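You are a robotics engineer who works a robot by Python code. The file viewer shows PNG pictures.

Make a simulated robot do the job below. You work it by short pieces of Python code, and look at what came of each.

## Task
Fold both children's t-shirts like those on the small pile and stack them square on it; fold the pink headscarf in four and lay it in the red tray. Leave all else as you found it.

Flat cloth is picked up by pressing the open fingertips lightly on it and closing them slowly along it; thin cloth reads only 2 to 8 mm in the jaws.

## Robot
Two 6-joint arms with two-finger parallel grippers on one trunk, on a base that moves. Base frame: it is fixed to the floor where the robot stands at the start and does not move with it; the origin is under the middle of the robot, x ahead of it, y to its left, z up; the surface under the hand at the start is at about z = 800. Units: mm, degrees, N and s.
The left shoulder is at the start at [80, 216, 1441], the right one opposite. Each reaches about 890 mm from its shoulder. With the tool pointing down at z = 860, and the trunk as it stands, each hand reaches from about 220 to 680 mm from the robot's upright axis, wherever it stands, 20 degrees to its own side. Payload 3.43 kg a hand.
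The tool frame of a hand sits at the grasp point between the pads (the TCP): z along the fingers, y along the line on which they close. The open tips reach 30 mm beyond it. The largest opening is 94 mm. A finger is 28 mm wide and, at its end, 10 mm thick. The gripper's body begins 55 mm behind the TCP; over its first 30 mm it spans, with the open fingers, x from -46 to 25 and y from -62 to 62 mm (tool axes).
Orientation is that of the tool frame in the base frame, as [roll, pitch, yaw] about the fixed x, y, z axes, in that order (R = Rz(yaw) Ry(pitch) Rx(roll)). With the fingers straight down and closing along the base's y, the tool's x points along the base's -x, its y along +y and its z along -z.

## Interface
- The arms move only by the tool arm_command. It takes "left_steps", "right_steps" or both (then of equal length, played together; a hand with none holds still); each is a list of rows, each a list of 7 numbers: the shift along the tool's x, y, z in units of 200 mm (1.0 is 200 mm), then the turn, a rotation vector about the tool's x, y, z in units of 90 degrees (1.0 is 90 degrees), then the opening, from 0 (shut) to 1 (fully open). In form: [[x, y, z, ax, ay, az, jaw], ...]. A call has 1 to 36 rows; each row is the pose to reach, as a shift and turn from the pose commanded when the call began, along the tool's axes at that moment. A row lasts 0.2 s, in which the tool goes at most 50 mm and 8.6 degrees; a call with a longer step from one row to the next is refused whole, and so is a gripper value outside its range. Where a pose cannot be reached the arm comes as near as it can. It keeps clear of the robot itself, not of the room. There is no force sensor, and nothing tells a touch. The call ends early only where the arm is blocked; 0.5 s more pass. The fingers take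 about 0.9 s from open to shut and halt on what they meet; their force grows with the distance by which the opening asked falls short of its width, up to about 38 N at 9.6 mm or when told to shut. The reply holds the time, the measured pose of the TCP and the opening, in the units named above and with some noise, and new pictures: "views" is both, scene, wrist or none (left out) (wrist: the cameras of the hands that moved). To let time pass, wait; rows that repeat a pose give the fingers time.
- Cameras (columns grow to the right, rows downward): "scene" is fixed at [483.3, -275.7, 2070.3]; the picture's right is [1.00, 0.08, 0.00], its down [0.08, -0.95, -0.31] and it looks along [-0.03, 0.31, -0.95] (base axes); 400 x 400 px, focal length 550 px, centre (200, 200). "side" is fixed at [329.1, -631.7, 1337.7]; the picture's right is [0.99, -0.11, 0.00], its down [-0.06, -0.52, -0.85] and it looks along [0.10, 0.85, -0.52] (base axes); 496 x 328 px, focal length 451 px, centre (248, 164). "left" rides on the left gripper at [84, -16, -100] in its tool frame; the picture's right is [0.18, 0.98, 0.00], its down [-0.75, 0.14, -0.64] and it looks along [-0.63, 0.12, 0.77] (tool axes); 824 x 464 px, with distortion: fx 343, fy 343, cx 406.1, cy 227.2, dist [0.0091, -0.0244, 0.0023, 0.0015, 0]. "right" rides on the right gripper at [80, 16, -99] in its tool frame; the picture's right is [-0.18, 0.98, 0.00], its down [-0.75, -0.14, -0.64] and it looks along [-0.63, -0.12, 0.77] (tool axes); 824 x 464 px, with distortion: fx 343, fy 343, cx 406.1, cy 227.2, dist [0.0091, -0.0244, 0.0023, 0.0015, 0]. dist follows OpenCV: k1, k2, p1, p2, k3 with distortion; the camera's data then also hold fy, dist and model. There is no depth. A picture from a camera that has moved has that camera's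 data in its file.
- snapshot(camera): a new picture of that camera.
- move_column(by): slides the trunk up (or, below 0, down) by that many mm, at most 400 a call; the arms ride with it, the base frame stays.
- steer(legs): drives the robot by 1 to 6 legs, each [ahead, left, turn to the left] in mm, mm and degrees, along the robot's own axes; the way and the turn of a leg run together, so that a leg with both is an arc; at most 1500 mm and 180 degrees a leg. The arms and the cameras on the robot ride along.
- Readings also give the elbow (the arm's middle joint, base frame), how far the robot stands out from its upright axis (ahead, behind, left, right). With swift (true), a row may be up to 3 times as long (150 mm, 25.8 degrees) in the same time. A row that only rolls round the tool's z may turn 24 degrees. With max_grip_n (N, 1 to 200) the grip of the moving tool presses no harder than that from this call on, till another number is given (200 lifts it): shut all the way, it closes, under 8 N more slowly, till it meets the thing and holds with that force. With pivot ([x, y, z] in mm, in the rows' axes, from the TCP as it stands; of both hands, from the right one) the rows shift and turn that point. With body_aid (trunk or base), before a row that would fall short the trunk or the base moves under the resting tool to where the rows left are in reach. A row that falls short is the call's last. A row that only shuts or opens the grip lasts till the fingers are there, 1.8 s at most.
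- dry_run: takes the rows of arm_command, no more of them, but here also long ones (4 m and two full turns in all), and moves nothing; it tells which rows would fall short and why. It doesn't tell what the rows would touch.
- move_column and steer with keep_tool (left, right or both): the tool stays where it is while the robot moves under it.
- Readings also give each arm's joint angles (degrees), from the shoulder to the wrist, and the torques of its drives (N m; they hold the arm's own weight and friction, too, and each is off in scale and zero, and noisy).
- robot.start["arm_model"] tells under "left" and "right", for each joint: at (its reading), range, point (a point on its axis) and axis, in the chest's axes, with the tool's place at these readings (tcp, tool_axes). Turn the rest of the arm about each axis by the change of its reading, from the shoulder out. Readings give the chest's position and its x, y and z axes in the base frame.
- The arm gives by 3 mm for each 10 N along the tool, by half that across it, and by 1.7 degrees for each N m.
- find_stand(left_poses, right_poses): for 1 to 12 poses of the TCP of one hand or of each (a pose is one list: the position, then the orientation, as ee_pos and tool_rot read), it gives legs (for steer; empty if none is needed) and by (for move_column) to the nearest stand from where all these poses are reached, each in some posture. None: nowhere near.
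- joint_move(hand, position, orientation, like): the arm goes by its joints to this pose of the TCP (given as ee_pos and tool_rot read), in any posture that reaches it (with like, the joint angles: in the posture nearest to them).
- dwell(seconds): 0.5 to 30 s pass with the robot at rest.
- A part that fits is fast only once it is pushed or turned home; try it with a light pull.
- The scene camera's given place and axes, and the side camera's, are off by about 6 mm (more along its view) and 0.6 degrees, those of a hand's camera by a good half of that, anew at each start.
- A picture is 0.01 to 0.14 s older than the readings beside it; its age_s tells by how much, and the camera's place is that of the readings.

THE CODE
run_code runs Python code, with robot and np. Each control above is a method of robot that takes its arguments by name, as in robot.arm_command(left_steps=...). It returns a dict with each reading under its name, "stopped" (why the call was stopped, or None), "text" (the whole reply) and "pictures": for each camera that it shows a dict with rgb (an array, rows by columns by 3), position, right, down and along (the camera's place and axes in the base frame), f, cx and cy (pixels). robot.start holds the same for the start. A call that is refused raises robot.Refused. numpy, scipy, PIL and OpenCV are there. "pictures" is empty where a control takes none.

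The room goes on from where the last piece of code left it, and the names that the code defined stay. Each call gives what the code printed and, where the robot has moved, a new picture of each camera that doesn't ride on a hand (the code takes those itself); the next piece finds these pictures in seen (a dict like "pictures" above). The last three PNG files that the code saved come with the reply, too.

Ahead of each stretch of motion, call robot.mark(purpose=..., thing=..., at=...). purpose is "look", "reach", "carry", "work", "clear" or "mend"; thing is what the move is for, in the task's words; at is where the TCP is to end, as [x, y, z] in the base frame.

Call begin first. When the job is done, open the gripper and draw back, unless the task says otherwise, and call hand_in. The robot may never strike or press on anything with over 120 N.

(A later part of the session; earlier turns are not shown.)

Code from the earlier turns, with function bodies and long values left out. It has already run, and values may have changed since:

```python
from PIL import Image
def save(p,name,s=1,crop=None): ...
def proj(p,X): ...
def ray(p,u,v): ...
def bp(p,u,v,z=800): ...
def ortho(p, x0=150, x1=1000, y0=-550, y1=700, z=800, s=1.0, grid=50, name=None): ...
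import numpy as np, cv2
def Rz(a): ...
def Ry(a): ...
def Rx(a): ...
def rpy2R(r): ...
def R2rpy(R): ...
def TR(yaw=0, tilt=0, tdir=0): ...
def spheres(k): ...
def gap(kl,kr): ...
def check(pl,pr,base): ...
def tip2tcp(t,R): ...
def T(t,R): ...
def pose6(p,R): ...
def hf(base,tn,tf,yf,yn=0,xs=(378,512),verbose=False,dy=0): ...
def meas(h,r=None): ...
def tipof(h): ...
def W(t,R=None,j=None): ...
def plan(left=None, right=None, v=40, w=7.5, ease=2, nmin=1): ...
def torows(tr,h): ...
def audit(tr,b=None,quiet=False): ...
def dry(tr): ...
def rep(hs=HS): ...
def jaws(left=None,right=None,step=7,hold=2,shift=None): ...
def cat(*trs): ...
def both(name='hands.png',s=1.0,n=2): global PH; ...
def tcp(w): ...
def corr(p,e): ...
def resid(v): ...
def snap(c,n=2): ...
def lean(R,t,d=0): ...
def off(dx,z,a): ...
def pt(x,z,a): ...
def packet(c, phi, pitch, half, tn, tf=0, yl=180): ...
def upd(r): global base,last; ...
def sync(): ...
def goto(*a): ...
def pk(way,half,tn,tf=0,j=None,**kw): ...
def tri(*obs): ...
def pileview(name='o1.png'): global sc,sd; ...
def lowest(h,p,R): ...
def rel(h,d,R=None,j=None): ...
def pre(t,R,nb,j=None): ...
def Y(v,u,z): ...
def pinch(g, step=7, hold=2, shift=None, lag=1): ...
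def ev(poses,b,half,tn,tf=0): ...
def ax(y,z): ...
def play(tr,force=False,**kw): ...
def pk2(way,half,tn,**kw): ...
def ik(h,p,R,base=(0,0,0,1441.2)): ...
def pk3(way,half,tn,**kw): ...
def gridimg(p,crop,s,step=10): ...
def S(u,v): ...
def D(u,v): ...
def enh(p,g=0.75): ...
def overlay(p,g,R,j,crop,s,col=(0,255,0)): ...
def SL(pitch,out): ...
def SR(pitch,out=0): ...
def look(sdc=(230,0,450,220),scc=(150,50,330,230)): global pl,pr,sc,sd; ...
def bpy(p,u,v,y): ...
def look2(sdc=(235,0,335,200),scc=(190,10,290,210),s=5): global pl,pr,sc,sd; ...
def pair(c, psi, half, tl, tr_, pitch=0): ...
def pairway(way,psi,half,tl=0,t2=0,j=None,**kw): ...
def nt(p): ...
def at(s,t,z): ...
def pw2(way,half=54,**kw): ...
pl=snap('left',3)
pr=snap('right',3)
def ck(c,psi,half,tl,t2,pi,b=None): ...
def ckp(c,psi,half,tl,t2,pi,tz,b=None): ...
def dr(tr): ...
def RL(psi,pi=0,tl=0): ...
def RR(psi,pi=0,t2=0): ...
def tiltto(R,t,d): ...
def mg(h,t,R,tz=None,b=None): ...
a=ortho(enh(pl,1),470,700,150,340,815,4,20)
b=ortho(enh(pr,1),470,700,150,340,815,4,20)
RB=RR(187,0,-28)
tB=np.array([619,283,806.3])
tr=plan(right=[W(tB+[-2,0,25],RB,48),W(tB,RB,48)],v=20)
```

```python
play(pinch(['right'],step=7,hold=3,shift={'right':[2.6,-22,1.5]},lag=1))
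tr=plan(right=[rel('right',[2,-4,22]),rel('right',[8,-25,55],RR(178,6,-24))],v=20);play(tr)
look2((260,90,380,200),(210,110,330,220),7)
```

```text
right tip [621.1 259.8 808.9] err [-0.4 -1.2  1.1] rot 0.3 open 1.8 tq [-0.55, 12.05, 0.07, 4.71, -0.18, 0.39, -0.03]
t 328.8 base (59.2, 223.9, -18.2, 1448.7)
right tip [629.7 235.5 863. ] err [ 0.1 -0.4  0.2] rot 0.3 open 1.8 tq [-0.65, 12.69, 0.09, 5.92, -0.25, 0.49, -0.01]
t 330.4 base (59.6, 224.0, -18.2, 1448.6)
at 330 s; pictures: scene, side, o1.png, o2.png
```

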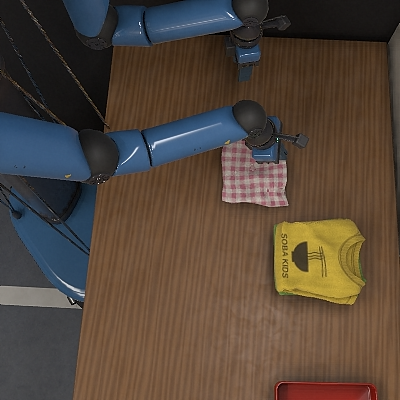

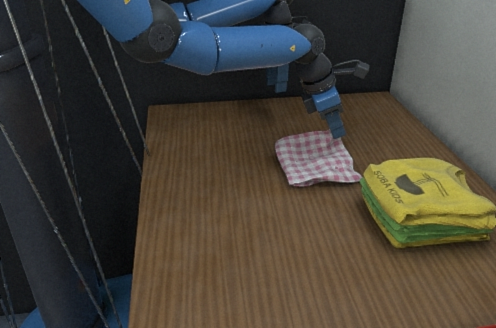

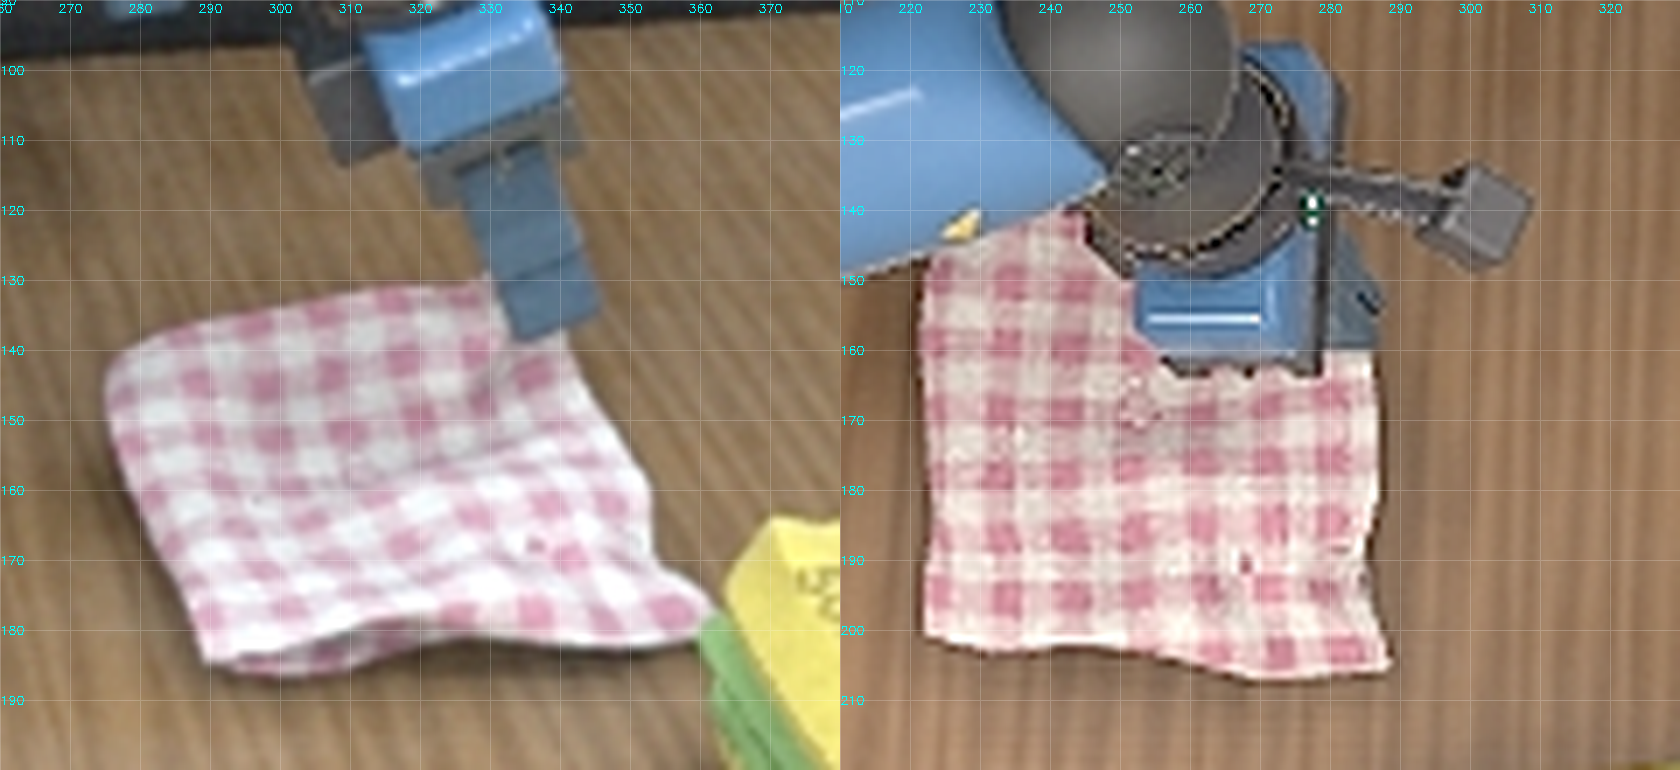

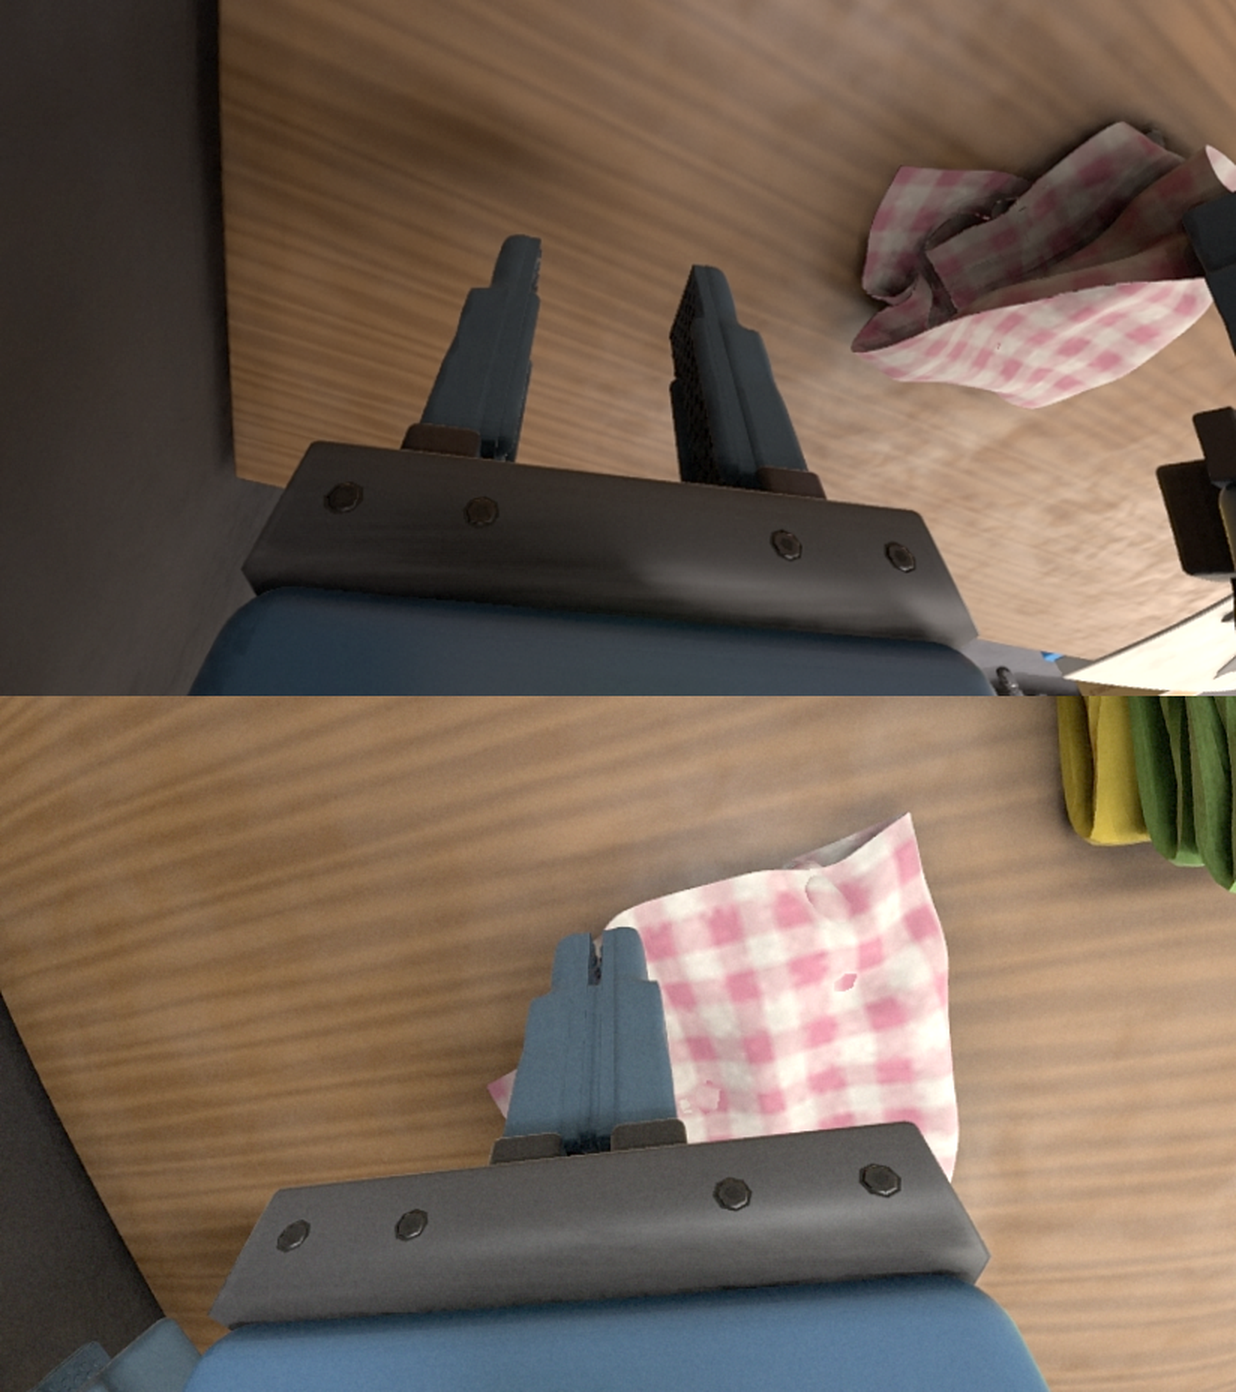

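```python
RA=RL(2,0,0)
R=[W([598,160,885],RR(160,12,-16))]
L=[W([545,385,880],RL(6,0,0),44),W([568,312,845],RA,44)]
tr=plan(left=L,right=R,v=22);audit(tr);print(dr(tr))
print(check(T(np.array([570,285,802.]),RA),T(np.array([598,160,885.]),RR(160,12,-16)),base))
```

```text
Traceback (most recent call last):
  File "code172", line 4, in <module>
    tr=plan(left=L,right=R,v=22);audit(tr);print(dr(tr))
ValueError: setting an array element with a sequence. The requested array has an inhomogeneous shape after 1 dimensions. The detected shape was (2,) + inhomogeneous part.
at 330 s; pictures: none, as the robot has not moved
```

```python
R=[W([615,190,880],RR(168,10,-20)),W([598,155,885],RR(160,12,-16))]
L=[W([545,385,880],RL(6,0,0),44),W([568,312,845],RA,44)]
tr=plan(left=L,right=R,v=22);audit(tr);print(dr(tr))
print(check(T(np.array([570,285,802.]),RA),T(np.array([598,155,885.]),RR(160,12,-16)),base))
```

```text
rows 9 margins L,R,gap [ 0. 16. 38.] at [2 0 8]
every row is in reach
(np.float64(11.93823434192177), np.float64(23.77661001344822), np.float64(25.69122963428711))
at 330 s; pictures: scene, side
```

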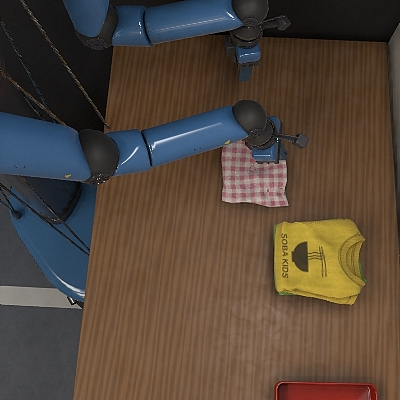

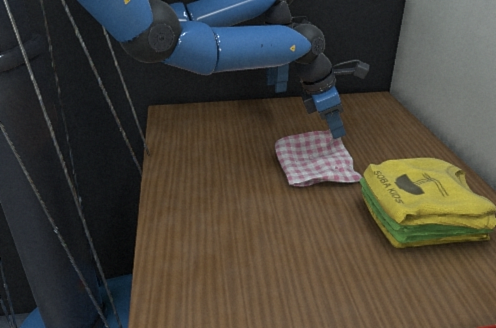

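```python
robot.mark(purpose='mend',thing='pink headscarf',at=[568,305,832])
play(tr)
look2((240,80,380,200),(200,100,340,220),6)
ortho(enh(pl,0.8),480,660,220,360,802,6,10,'o3.png');
```

```text
left tip [567.3 311.9 845.4] err [-0.5 -0.1  0.4] rot 0.5 open 43.5 tq [0.4, 9.96, -0.67, 6.49, 0.07, 0.14, -0.11]
right tip [598.1 154.  885.7] err [ 0.2 -0.9  0.8] rot 0.3 open 1.8 tq [-0.61, 10.74, 0.36, 6.1, -0.07, 0.46, -0.06]
t 332.6 base (59.7, 223.9, -18.2, 1448.7)
at 333 s; pictures: scene, side, o1.png, o2.png, o3.png
```

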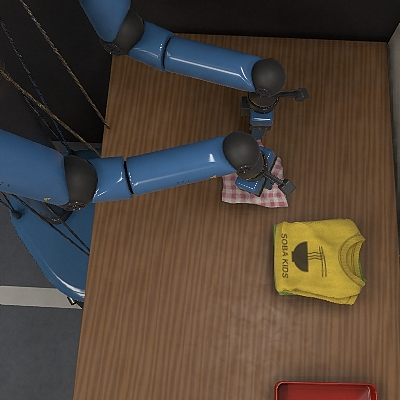

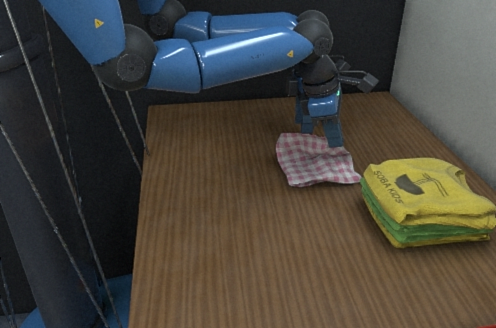

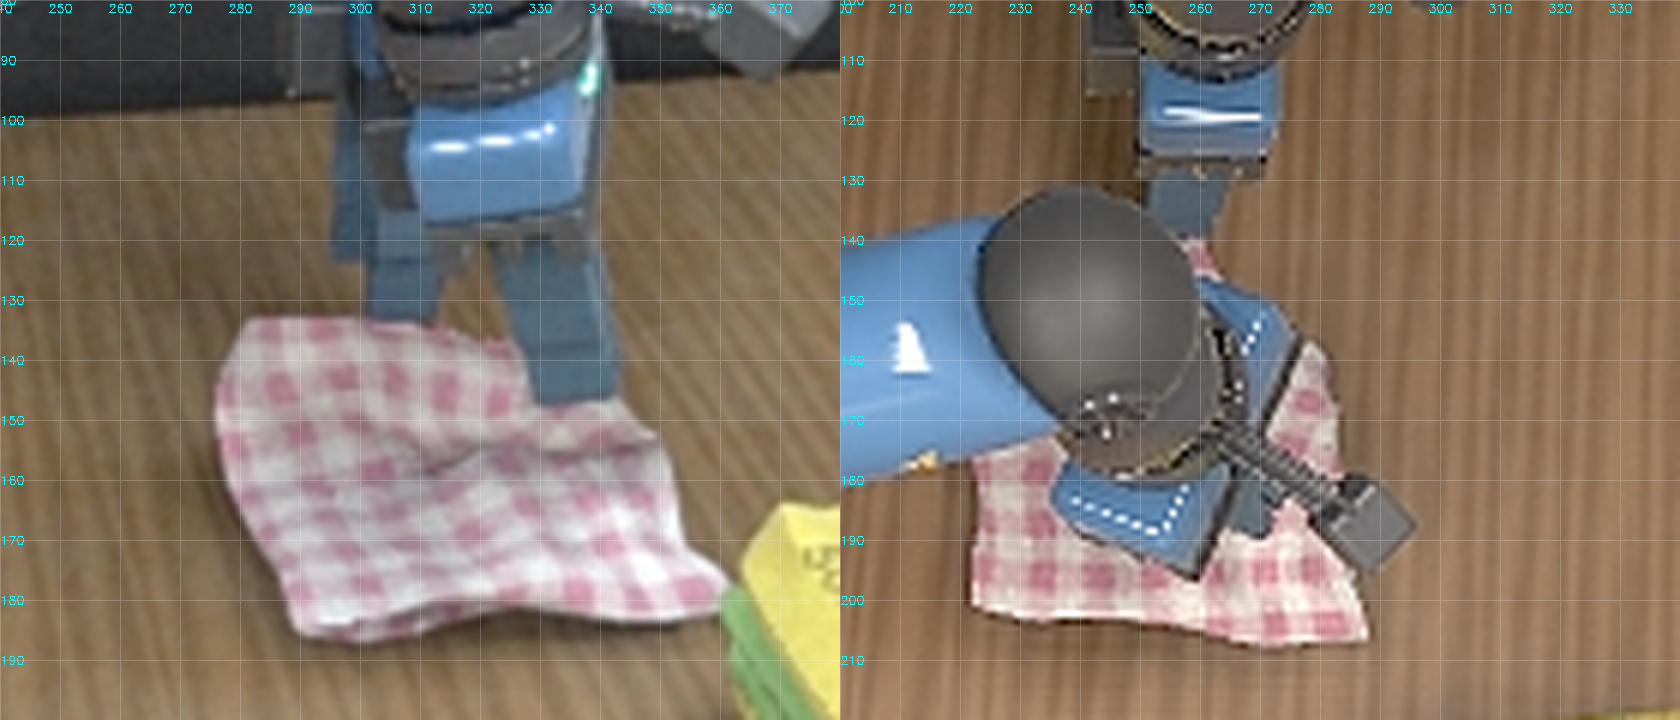

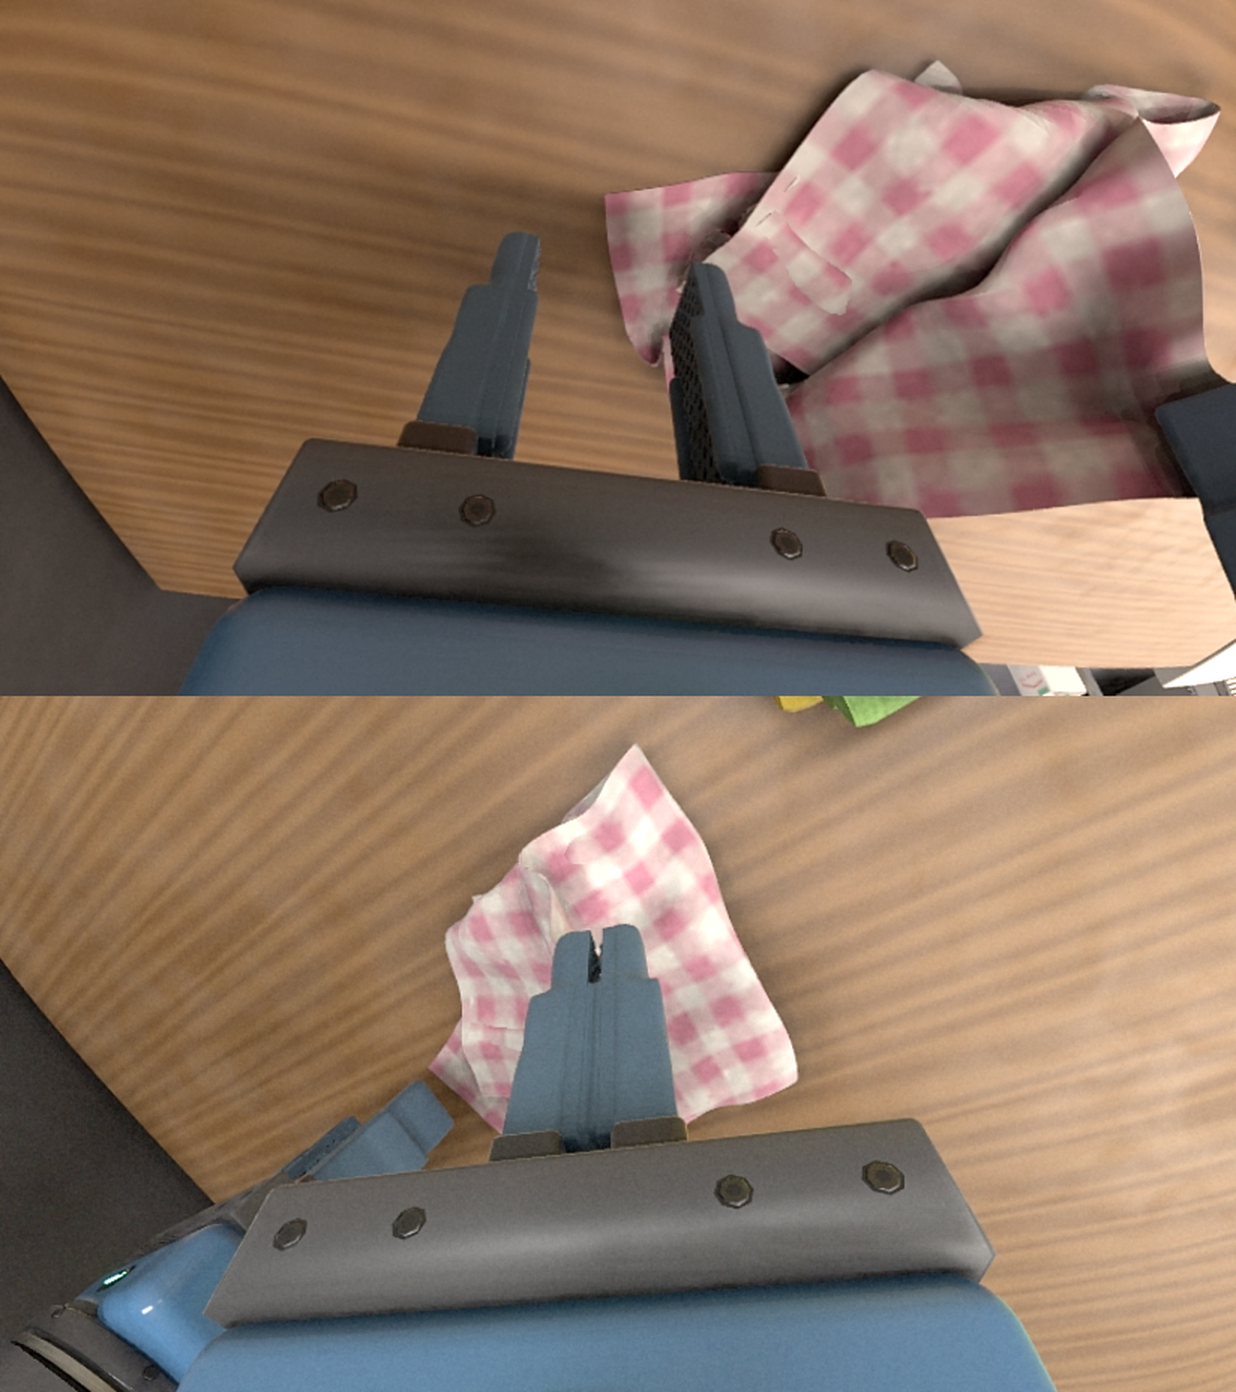

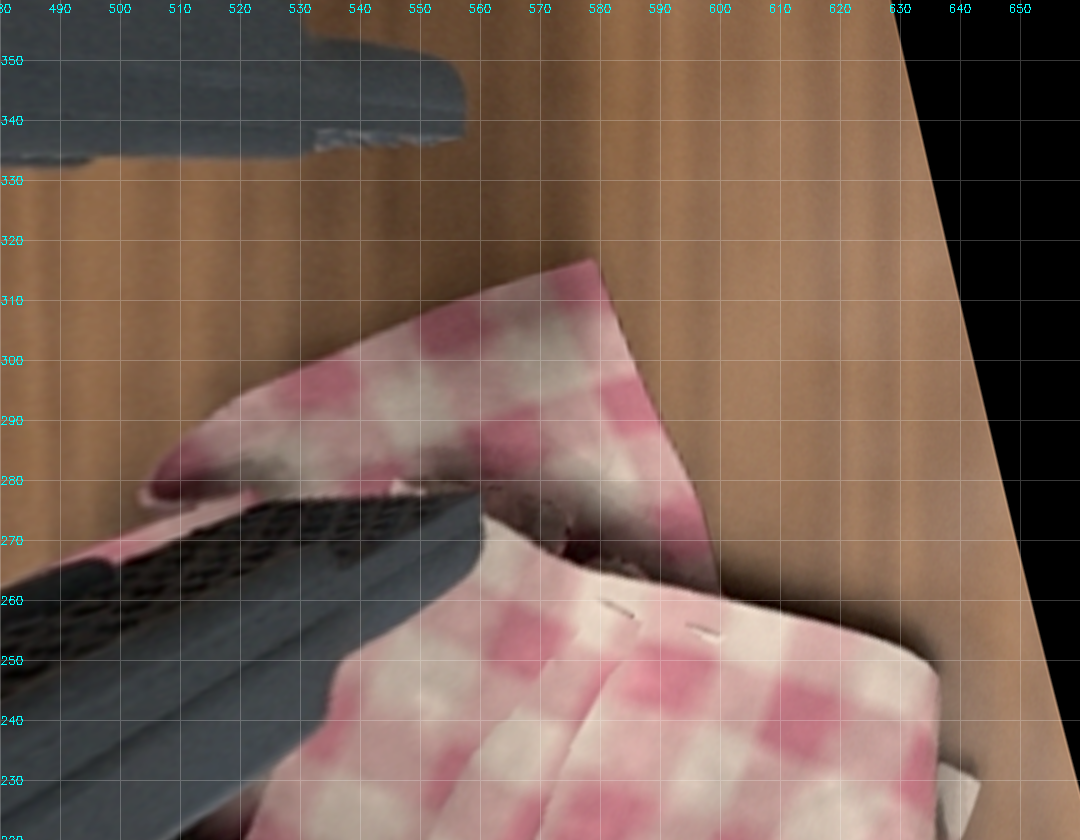

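```python
RA2=RL(2,-1.5,0)
print(RA2[:,2].round(3),lowest('left',*T(np.array([572,305,800.4]),RA2)))
tr=plan(left=[W([572,305,815],RA2,40),W([572,305,800.2],RA2,40)],v=18);play(tr)
pl=snap('left',2);save(enh(pl,0.8),'o3.png',3,crop=(280,80,600,300))
```

```text
[-0.001  0.026 -1.   ] (array([559., 273., 800.]), array([528., 239., 884.]), array([634., 298., 913.]))
left tip [571.7 305.  802.7] err [-0.3  0.2  2.5] rot 0.4 open 39.6 tq [0.09, 8.82, -0.57, 4.97, 0.05, 0.12, -0.08]
t 334.1 base (58.3, 224.1, -18.2, 1448.8)
at 334 s; pictures: scene, side, o3.png
```

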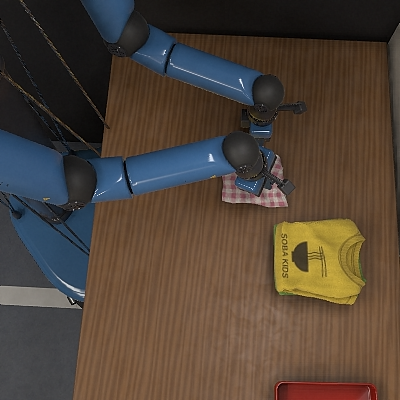

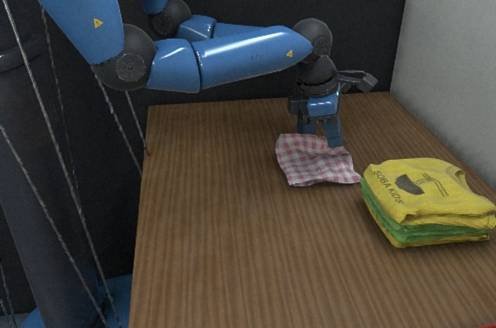

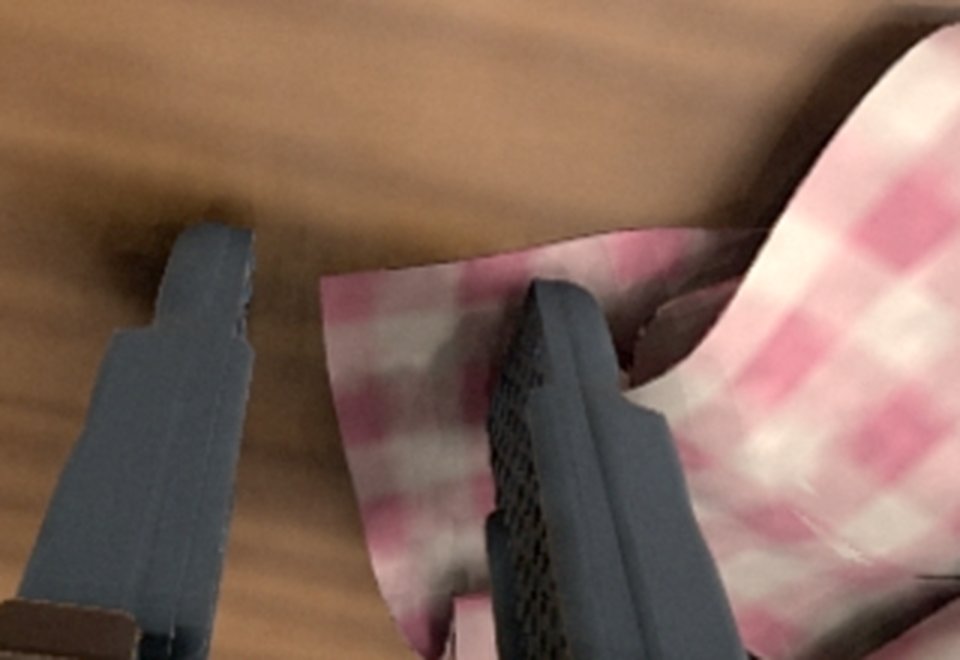

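```python
RA3=RL(2,2.0,0)
p0=T(np.array([572,305,800.4]),RA3)[0]
rows=[(p0,RA3,40.0)]
n=6
for i in range(n+4):
    rows.append((p0+np.array([0,-6,0])*min(1,(i+1)/n),RA3,40*(1-min(1,i/n))))
play({'left':rows})
tr=plan(left=[rel('left',[-2,4,20]),rel('left',[-15,22,55],RL(20,2,0))],v=20);play(tr)
look2((240,80,380,200),(200,100,340,220),6)
```

```text
left tip [571.4 298.8 802. ] err [-0.6 -0.1  1.6] rot 0.3 open 1.8 tq [-0.08, 9.17, -0.59, 5.34, -0.03, 0.16, -0.08]
t 337.1 base (59.1, 223.8, -18.2, 1448.7)
left tip [555.9 321.  855.5] err [-1.1  0.1  0.1] rot 0.3 open 1.8 tq [0.01, 9.78, -0.64, 6.57, -0.01, 0.17, -0.08]
t 338.9 base (59.5, 224.0, -18.2, 1448.6)
at 339 s; pictures: scene, side, o1.png, o2.png
```

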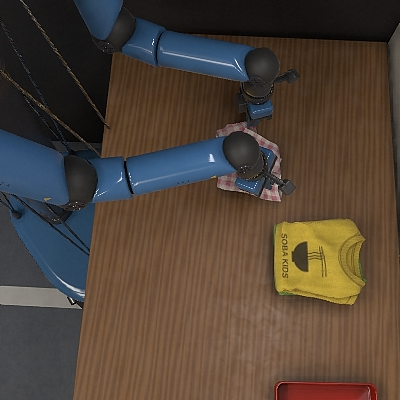

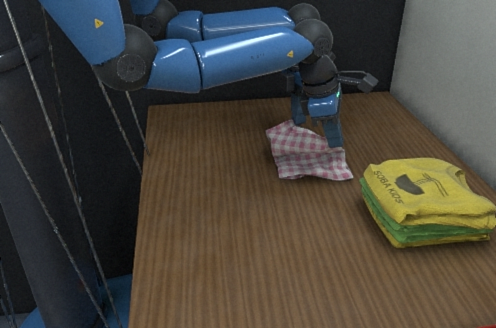

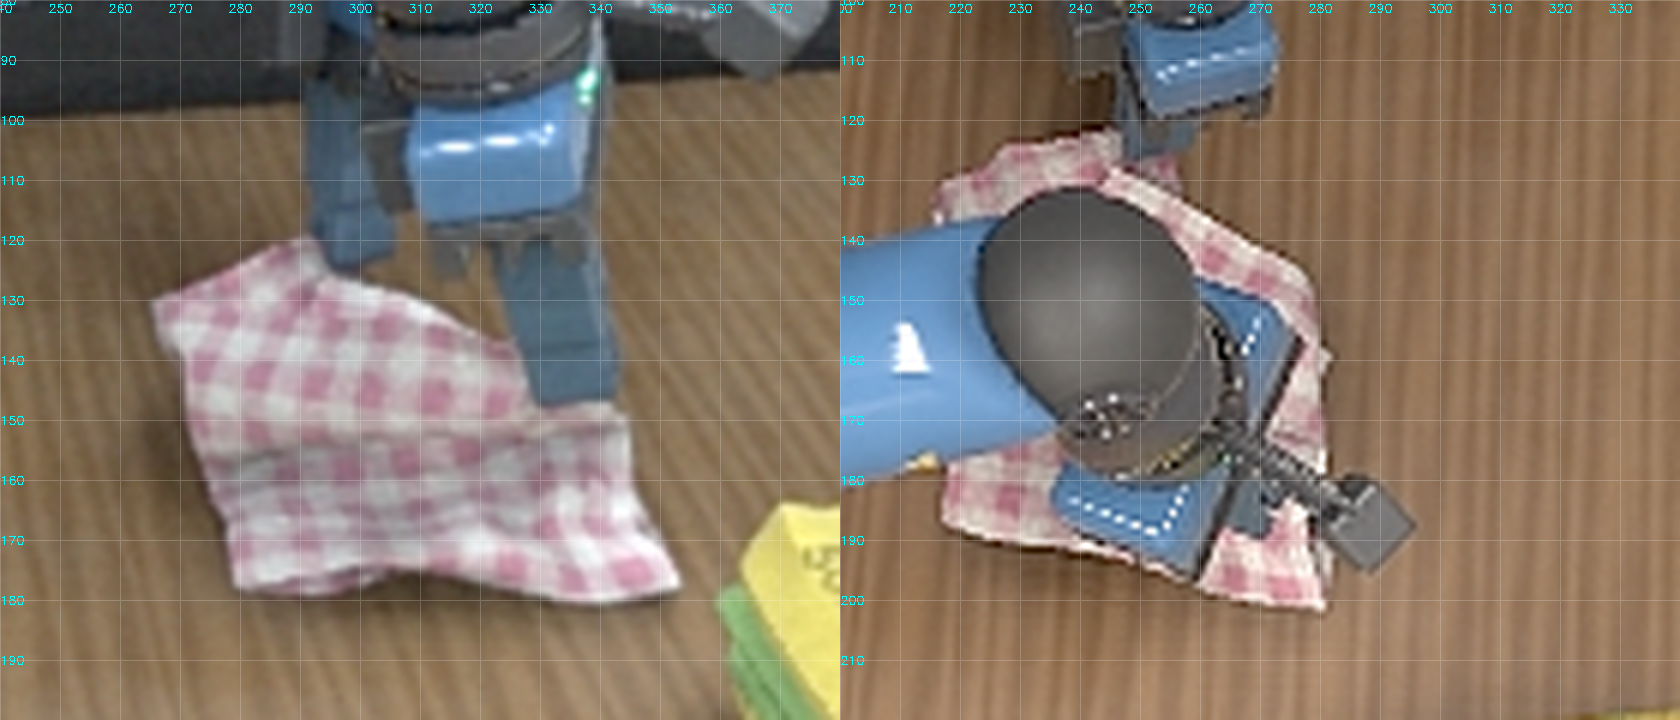

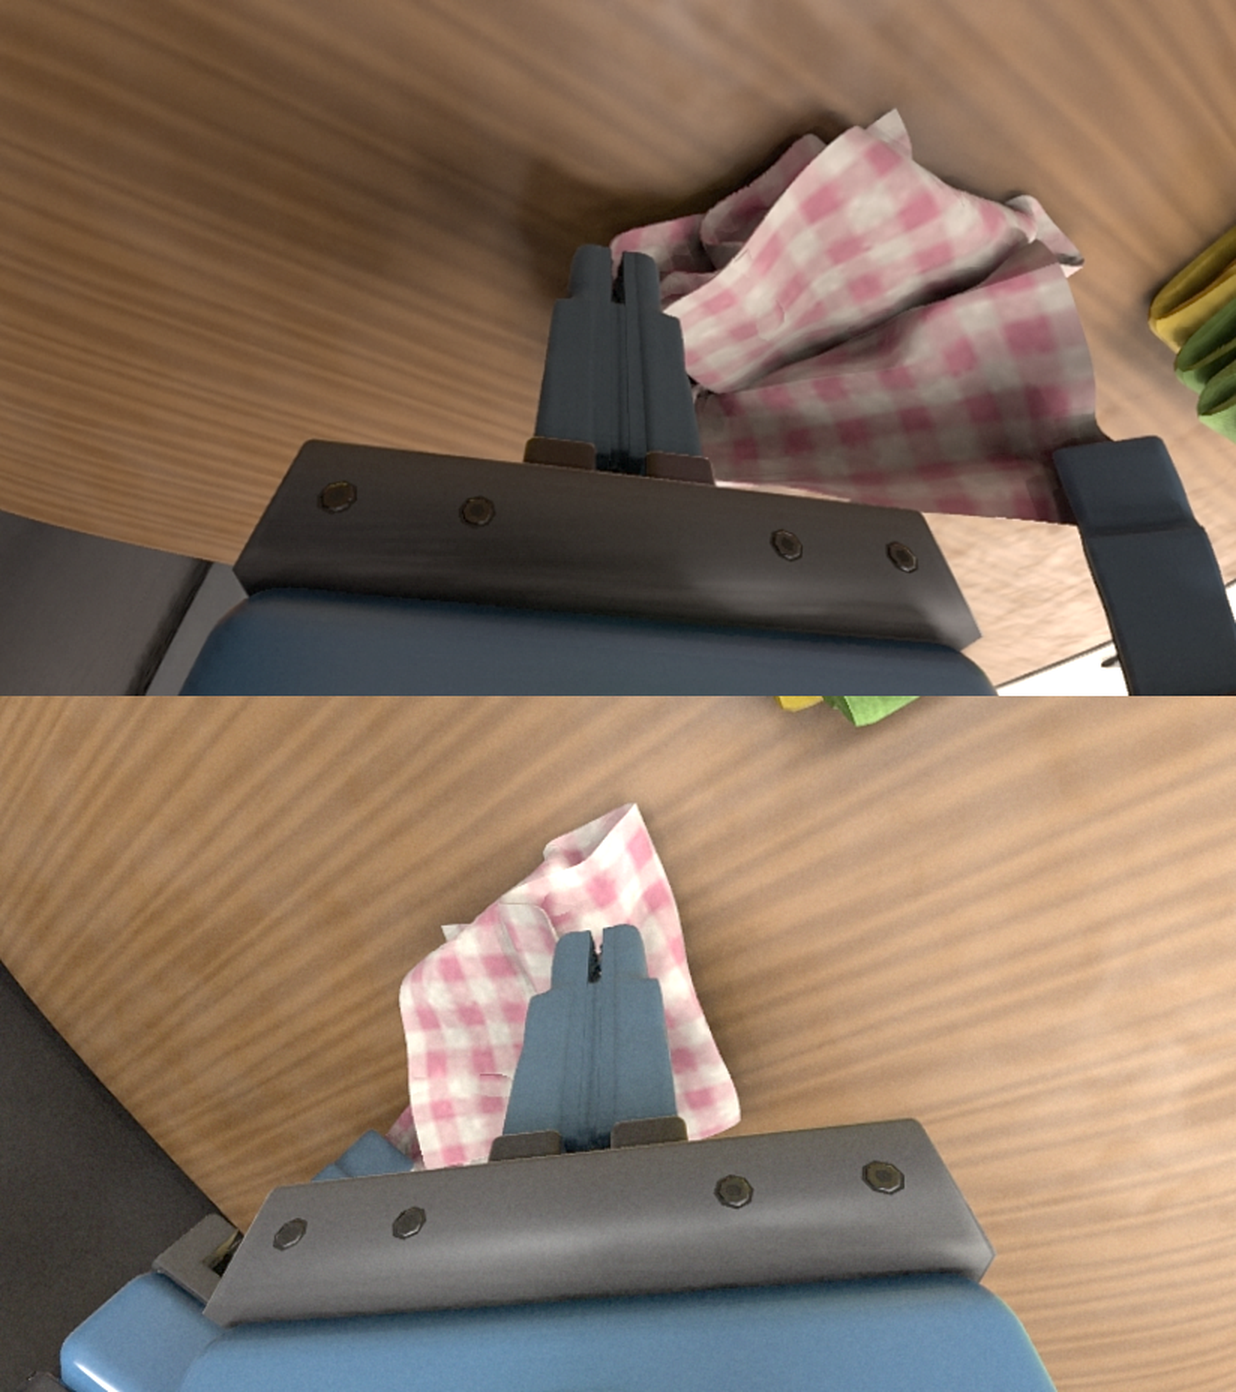

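```python
def uvec(psi): 
    a=np.radians(psi-90);return np.array([np.cos(a),np.sin(a),0])
for psi,H in ((112,[590,320,0]),(112,[570,340,0]),(118,[570,340,0]),(108,[590,320,0])):
    u=uvec(psi);H=np.array(H,float)
    print(psi,H,[ckp(H+u*d+[0,0,z],psi,146,0,0,pi,1448) for d,z,pi in ((40,1135,58),(0,1090,52),(-100,1020,40),(-140,960,28),(-70,880,22),(0,812,22))], 'ridge',ckp(H-80*u+[0,0,803],psi-90,54,0,12,0,1448))
psi=112;H=np.array([580,330,0.]);u=uvec(psi)
l3,r3=pair(H+u*40+[0,0,1135],psi,142,0,0,58)
L=[W([540,365,930],RL(50,18)),W([540,425,1030],RL(85,42)),W(*l3)]
R=[W([610,155,945],RR(142,26,-8)),W([640,180,1035],RR(122,42,0)),W(*r3)]
tr=plan(left=L,right=R,v=35);audit(tr);print(dr(tr),l3[0],r3[0])
```

```text
112 [590. 320.   0.] [[-1, 24, 192], [0, 24, 192], [1, 25, 192], [6, 25, 192], [25, 24, 192], [45, 5, 192]] ridge [27, 5, 12]
112 [570. 340.   0.] [[-3, 21, 192], [-2, 21, 192], [-1, 21, 192], [5, 21, 192], [23, 21, 192], [43, 9, 192]] ridge [26, 1, 7]
118 [570. 340.   0.] [[-4, 23, 192], [-3, 23, 192], [0, 25, 192], [5, 25, 192], [23, 22, 192], [42, 3, 192]] ridge [27, 3, 21]
108 [590. 320.   0.] [[0, 22, 192], [0, 22, 192], [0, 22, 192], [6, 22, 192], [26, 22, 192], [46, 9, 192]] ridge [24, 3, 2]
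rows 17 margins L,R,gap [-2. 22. 51.] at [16 16  0]
left hand would fall short: row 10, 11, 12, 13, 14, 15, 16, 17 (row 10: the arm would meet the robot's body; short by 14.0 mm and 5.0 degrees; the last pose is in reach with the trunk moved by 50.0 mm; with body_aid the robot looks for a place from which the rows are in reach) [ 563.89321792  476.64437109 1135.        ] [ 670.28149045  213.32415639 1135.        ]
at 339 s; pictures: scene, side
```

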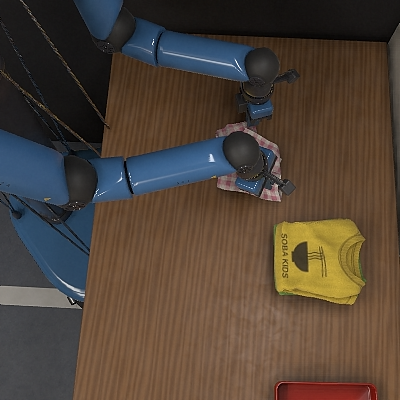

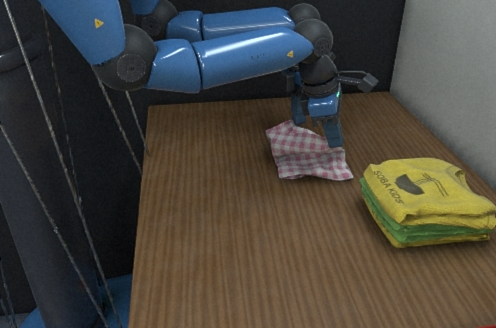

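```python
def dpose(H,psi,d,z,pl_,pr_,half=143,tl=0,t2=0):
    c=np.array([H[0],H[1],z],float)+uvec(psi)*d
    l,_=pair(c,psi,half,tl,t2,pl_);_,r_=pair(c,psi,half,tl,t2,pr_)
    return W(*l),W(*r_)
def drlong(L,R):
    tr={'left':[(*T(w_[0],w_[1]),0) for w_ in L],'right':[(*T(w_[0],w_[1]),0) for w_ in R]}
    return dr(tr)
print(W([1,2,3],RL(0),4))
```

```text
(array([1., 2., 3.]), array([[ 1.0000000e+00,  4.4408921e-16,  0.0000000e+00],
       [ 4.4408921e-16, -1.0000000e+00,  0.0000000e+00],
       [ 0.0000000e+00,  0.0000000e+00, -1.0000000e+00]]), 4)
at 339 s; pictures: none, as the robot has not moved
```

```python
def dr(tr,n=260):
    rows={h+'_steps':torows(tr[h][:36],h) for h in tr}
    return robot.dry_run(**rows)['text'][:n]
def cand(H,psi,way,pre=True):
    L=[W([570,365,925],RL(50,15)),W([605,425,1020],RL(85,36))] if pre else []
    R=[W([620,155,945],RR(142,26,-8)),W([665,180,1030],RR(120,42,-4))] if pre else []
    for w_ in way:
        l,r_=dpose(H,psi,*w_);L.append(l);R.append(r_)
    return L,R
for H,psi in (((620,315),108),((630,300),106),((640,310),104)):
  for pr0 in (12,22):
    way=[(70,1130,55,52),(30,1085,45,46),(-60,1030,32,36),(-135,960,pr0,24),(-70,880,14,26),(0,812,20,30)]
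    L,R=cand(H,psi,way)
    tr=plan(left=L,right=R,v=48,w=8.5,ease=0);print(H,psi,pr0,len(tr['left']),end=' ');audit(tr);print(dr(tr,420))
```

```text
(620, 315) 108 12 23 rows 23 margins L,R,gap [ 5.  5. 66.] at [15 22  0]
every row is in reach
(620, 315) 108 22 22 rows 22 margins L,R,gap [ 5.  5. 66.] at [15 21  0]
every row is in reach
(630, 300) 106 12 22 rows 22 margins L,R,gap [ 7.  5. 67.] at [14 21  0]
every row is in reach
(630, 300) 106 22 22 rows 22 margins L,R,gap [ 7.  5. 66.] at [15 21  0]
every row is in reach
(640, 310) 104 12 22 rows 22 margins L,R,gap [ 9.  2. 66.] at [14 21  0]
every row is in reach
(640, 310) 104 22 22 rows 22 margins L,R,gap [ 8.  2. 66.] at [15 21  0]
every row is in reach
at 339 s; pictures: scene, side
```

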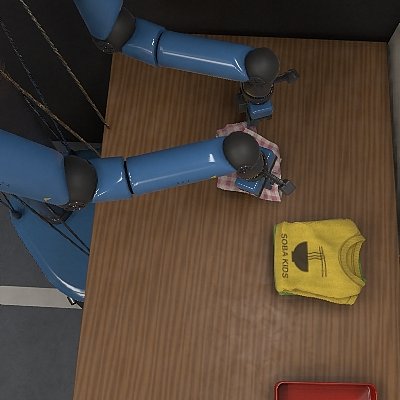

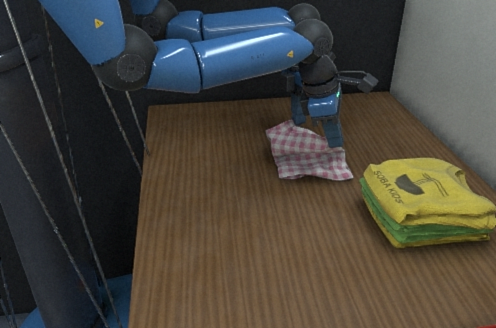

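```python
for H,psi in (((610,305),112),((605,295),115),((600,290),118)):
    way=[(75,1135,55,52),(30,1085,45,46),(-60,1030,32,36),(-135,960,14,24),(-70,880,14,26),(0,812,20,30)]
    L,R=cand(H,psi,way)
    tr=plan(left=L,right=R,v=48,w=8.5,ease=0);print(H,psi,len(tr['left']),end=' ');audit(tr);print(dr(tr,420))
    c=np.array([*H,803.])-80*uvec(psi)
    print('  hem right end',(np.array([*H,0.])-161*uvec(psi+90)).round(),' ridge',c.round(),[ckp(c,psi-90,54,0,12,0,tz) for tz in (1448,1400)])
```

```text
(610, 305) 112 23 rows 23 margins L,R,gap [ 4.  6. 66.] at [15 22  0]
every row is in reach
  hem right end [670. 156.   0.]  ridge [536. 275. 803.] [[28, 8, 16], [20, 8, 15]]
(605, 295) 115 23 rows 23 margins L,R,gap [ 3.  5. 66.] at [15 22  0]
every row is in reach
  hem right end [673. 149.   0.]  ridge [532. 261. 803.] [[28, 10, 25], [19, 10, 25]]
(600, 290) 118 24 rows 24 margins L,R,gap [ 3.  4. 66.] at [16 23  0]
every row is in reach
  hem right end [676. 148.   0.]  ridge [529. 252. 803.] [[28, 11, 29], [19, 11, 29]]
at 339 s; pictures: scene, side
```

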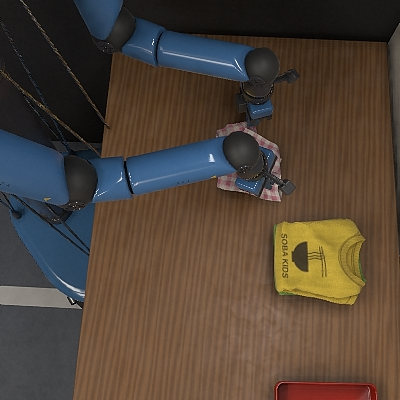

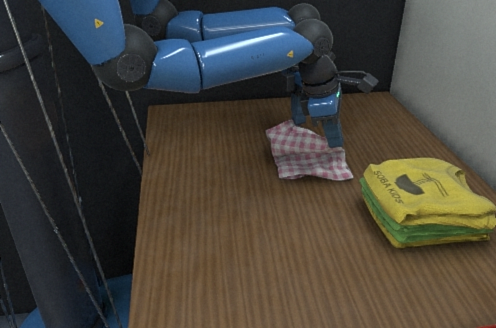

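```python
H=(605,295);PS=115
L,R=cand(H,PS,[(75,1135,55,52)])
robot.mark(purpose='mend',thing='pink headscarf',at=[650,315,1150])
tr=plan(left=L,right=R,v=35);audit(tr);play(tr)
look2((250,0,450,200),(200,10,370,210),4.5)
```

```text
rows 17 margins L,R,gap [ 5. 24. 51.] at [16  0  0]
left tip [ 611.5  457.3 1135.1] err [-1.1  1.1  0.1] rot 0.3 open 1.5 tq [-0.56, 6.26, -0.6, 6.58, -0.45, 0.91, -0.12]
right tip [ 733.9  196.5 1135.1] err [ 0.5 -0.6  0.1] rot 0.1 open 1.8 tq [-0.35, 13.33, 0.08, 6.57, 0.0, 1.33, -0.08]
t 343.0 base (59.5, 223.9, -18.2, 1448.6)
at 343 s; pictures: scene, side, o1.png, o2.png
```

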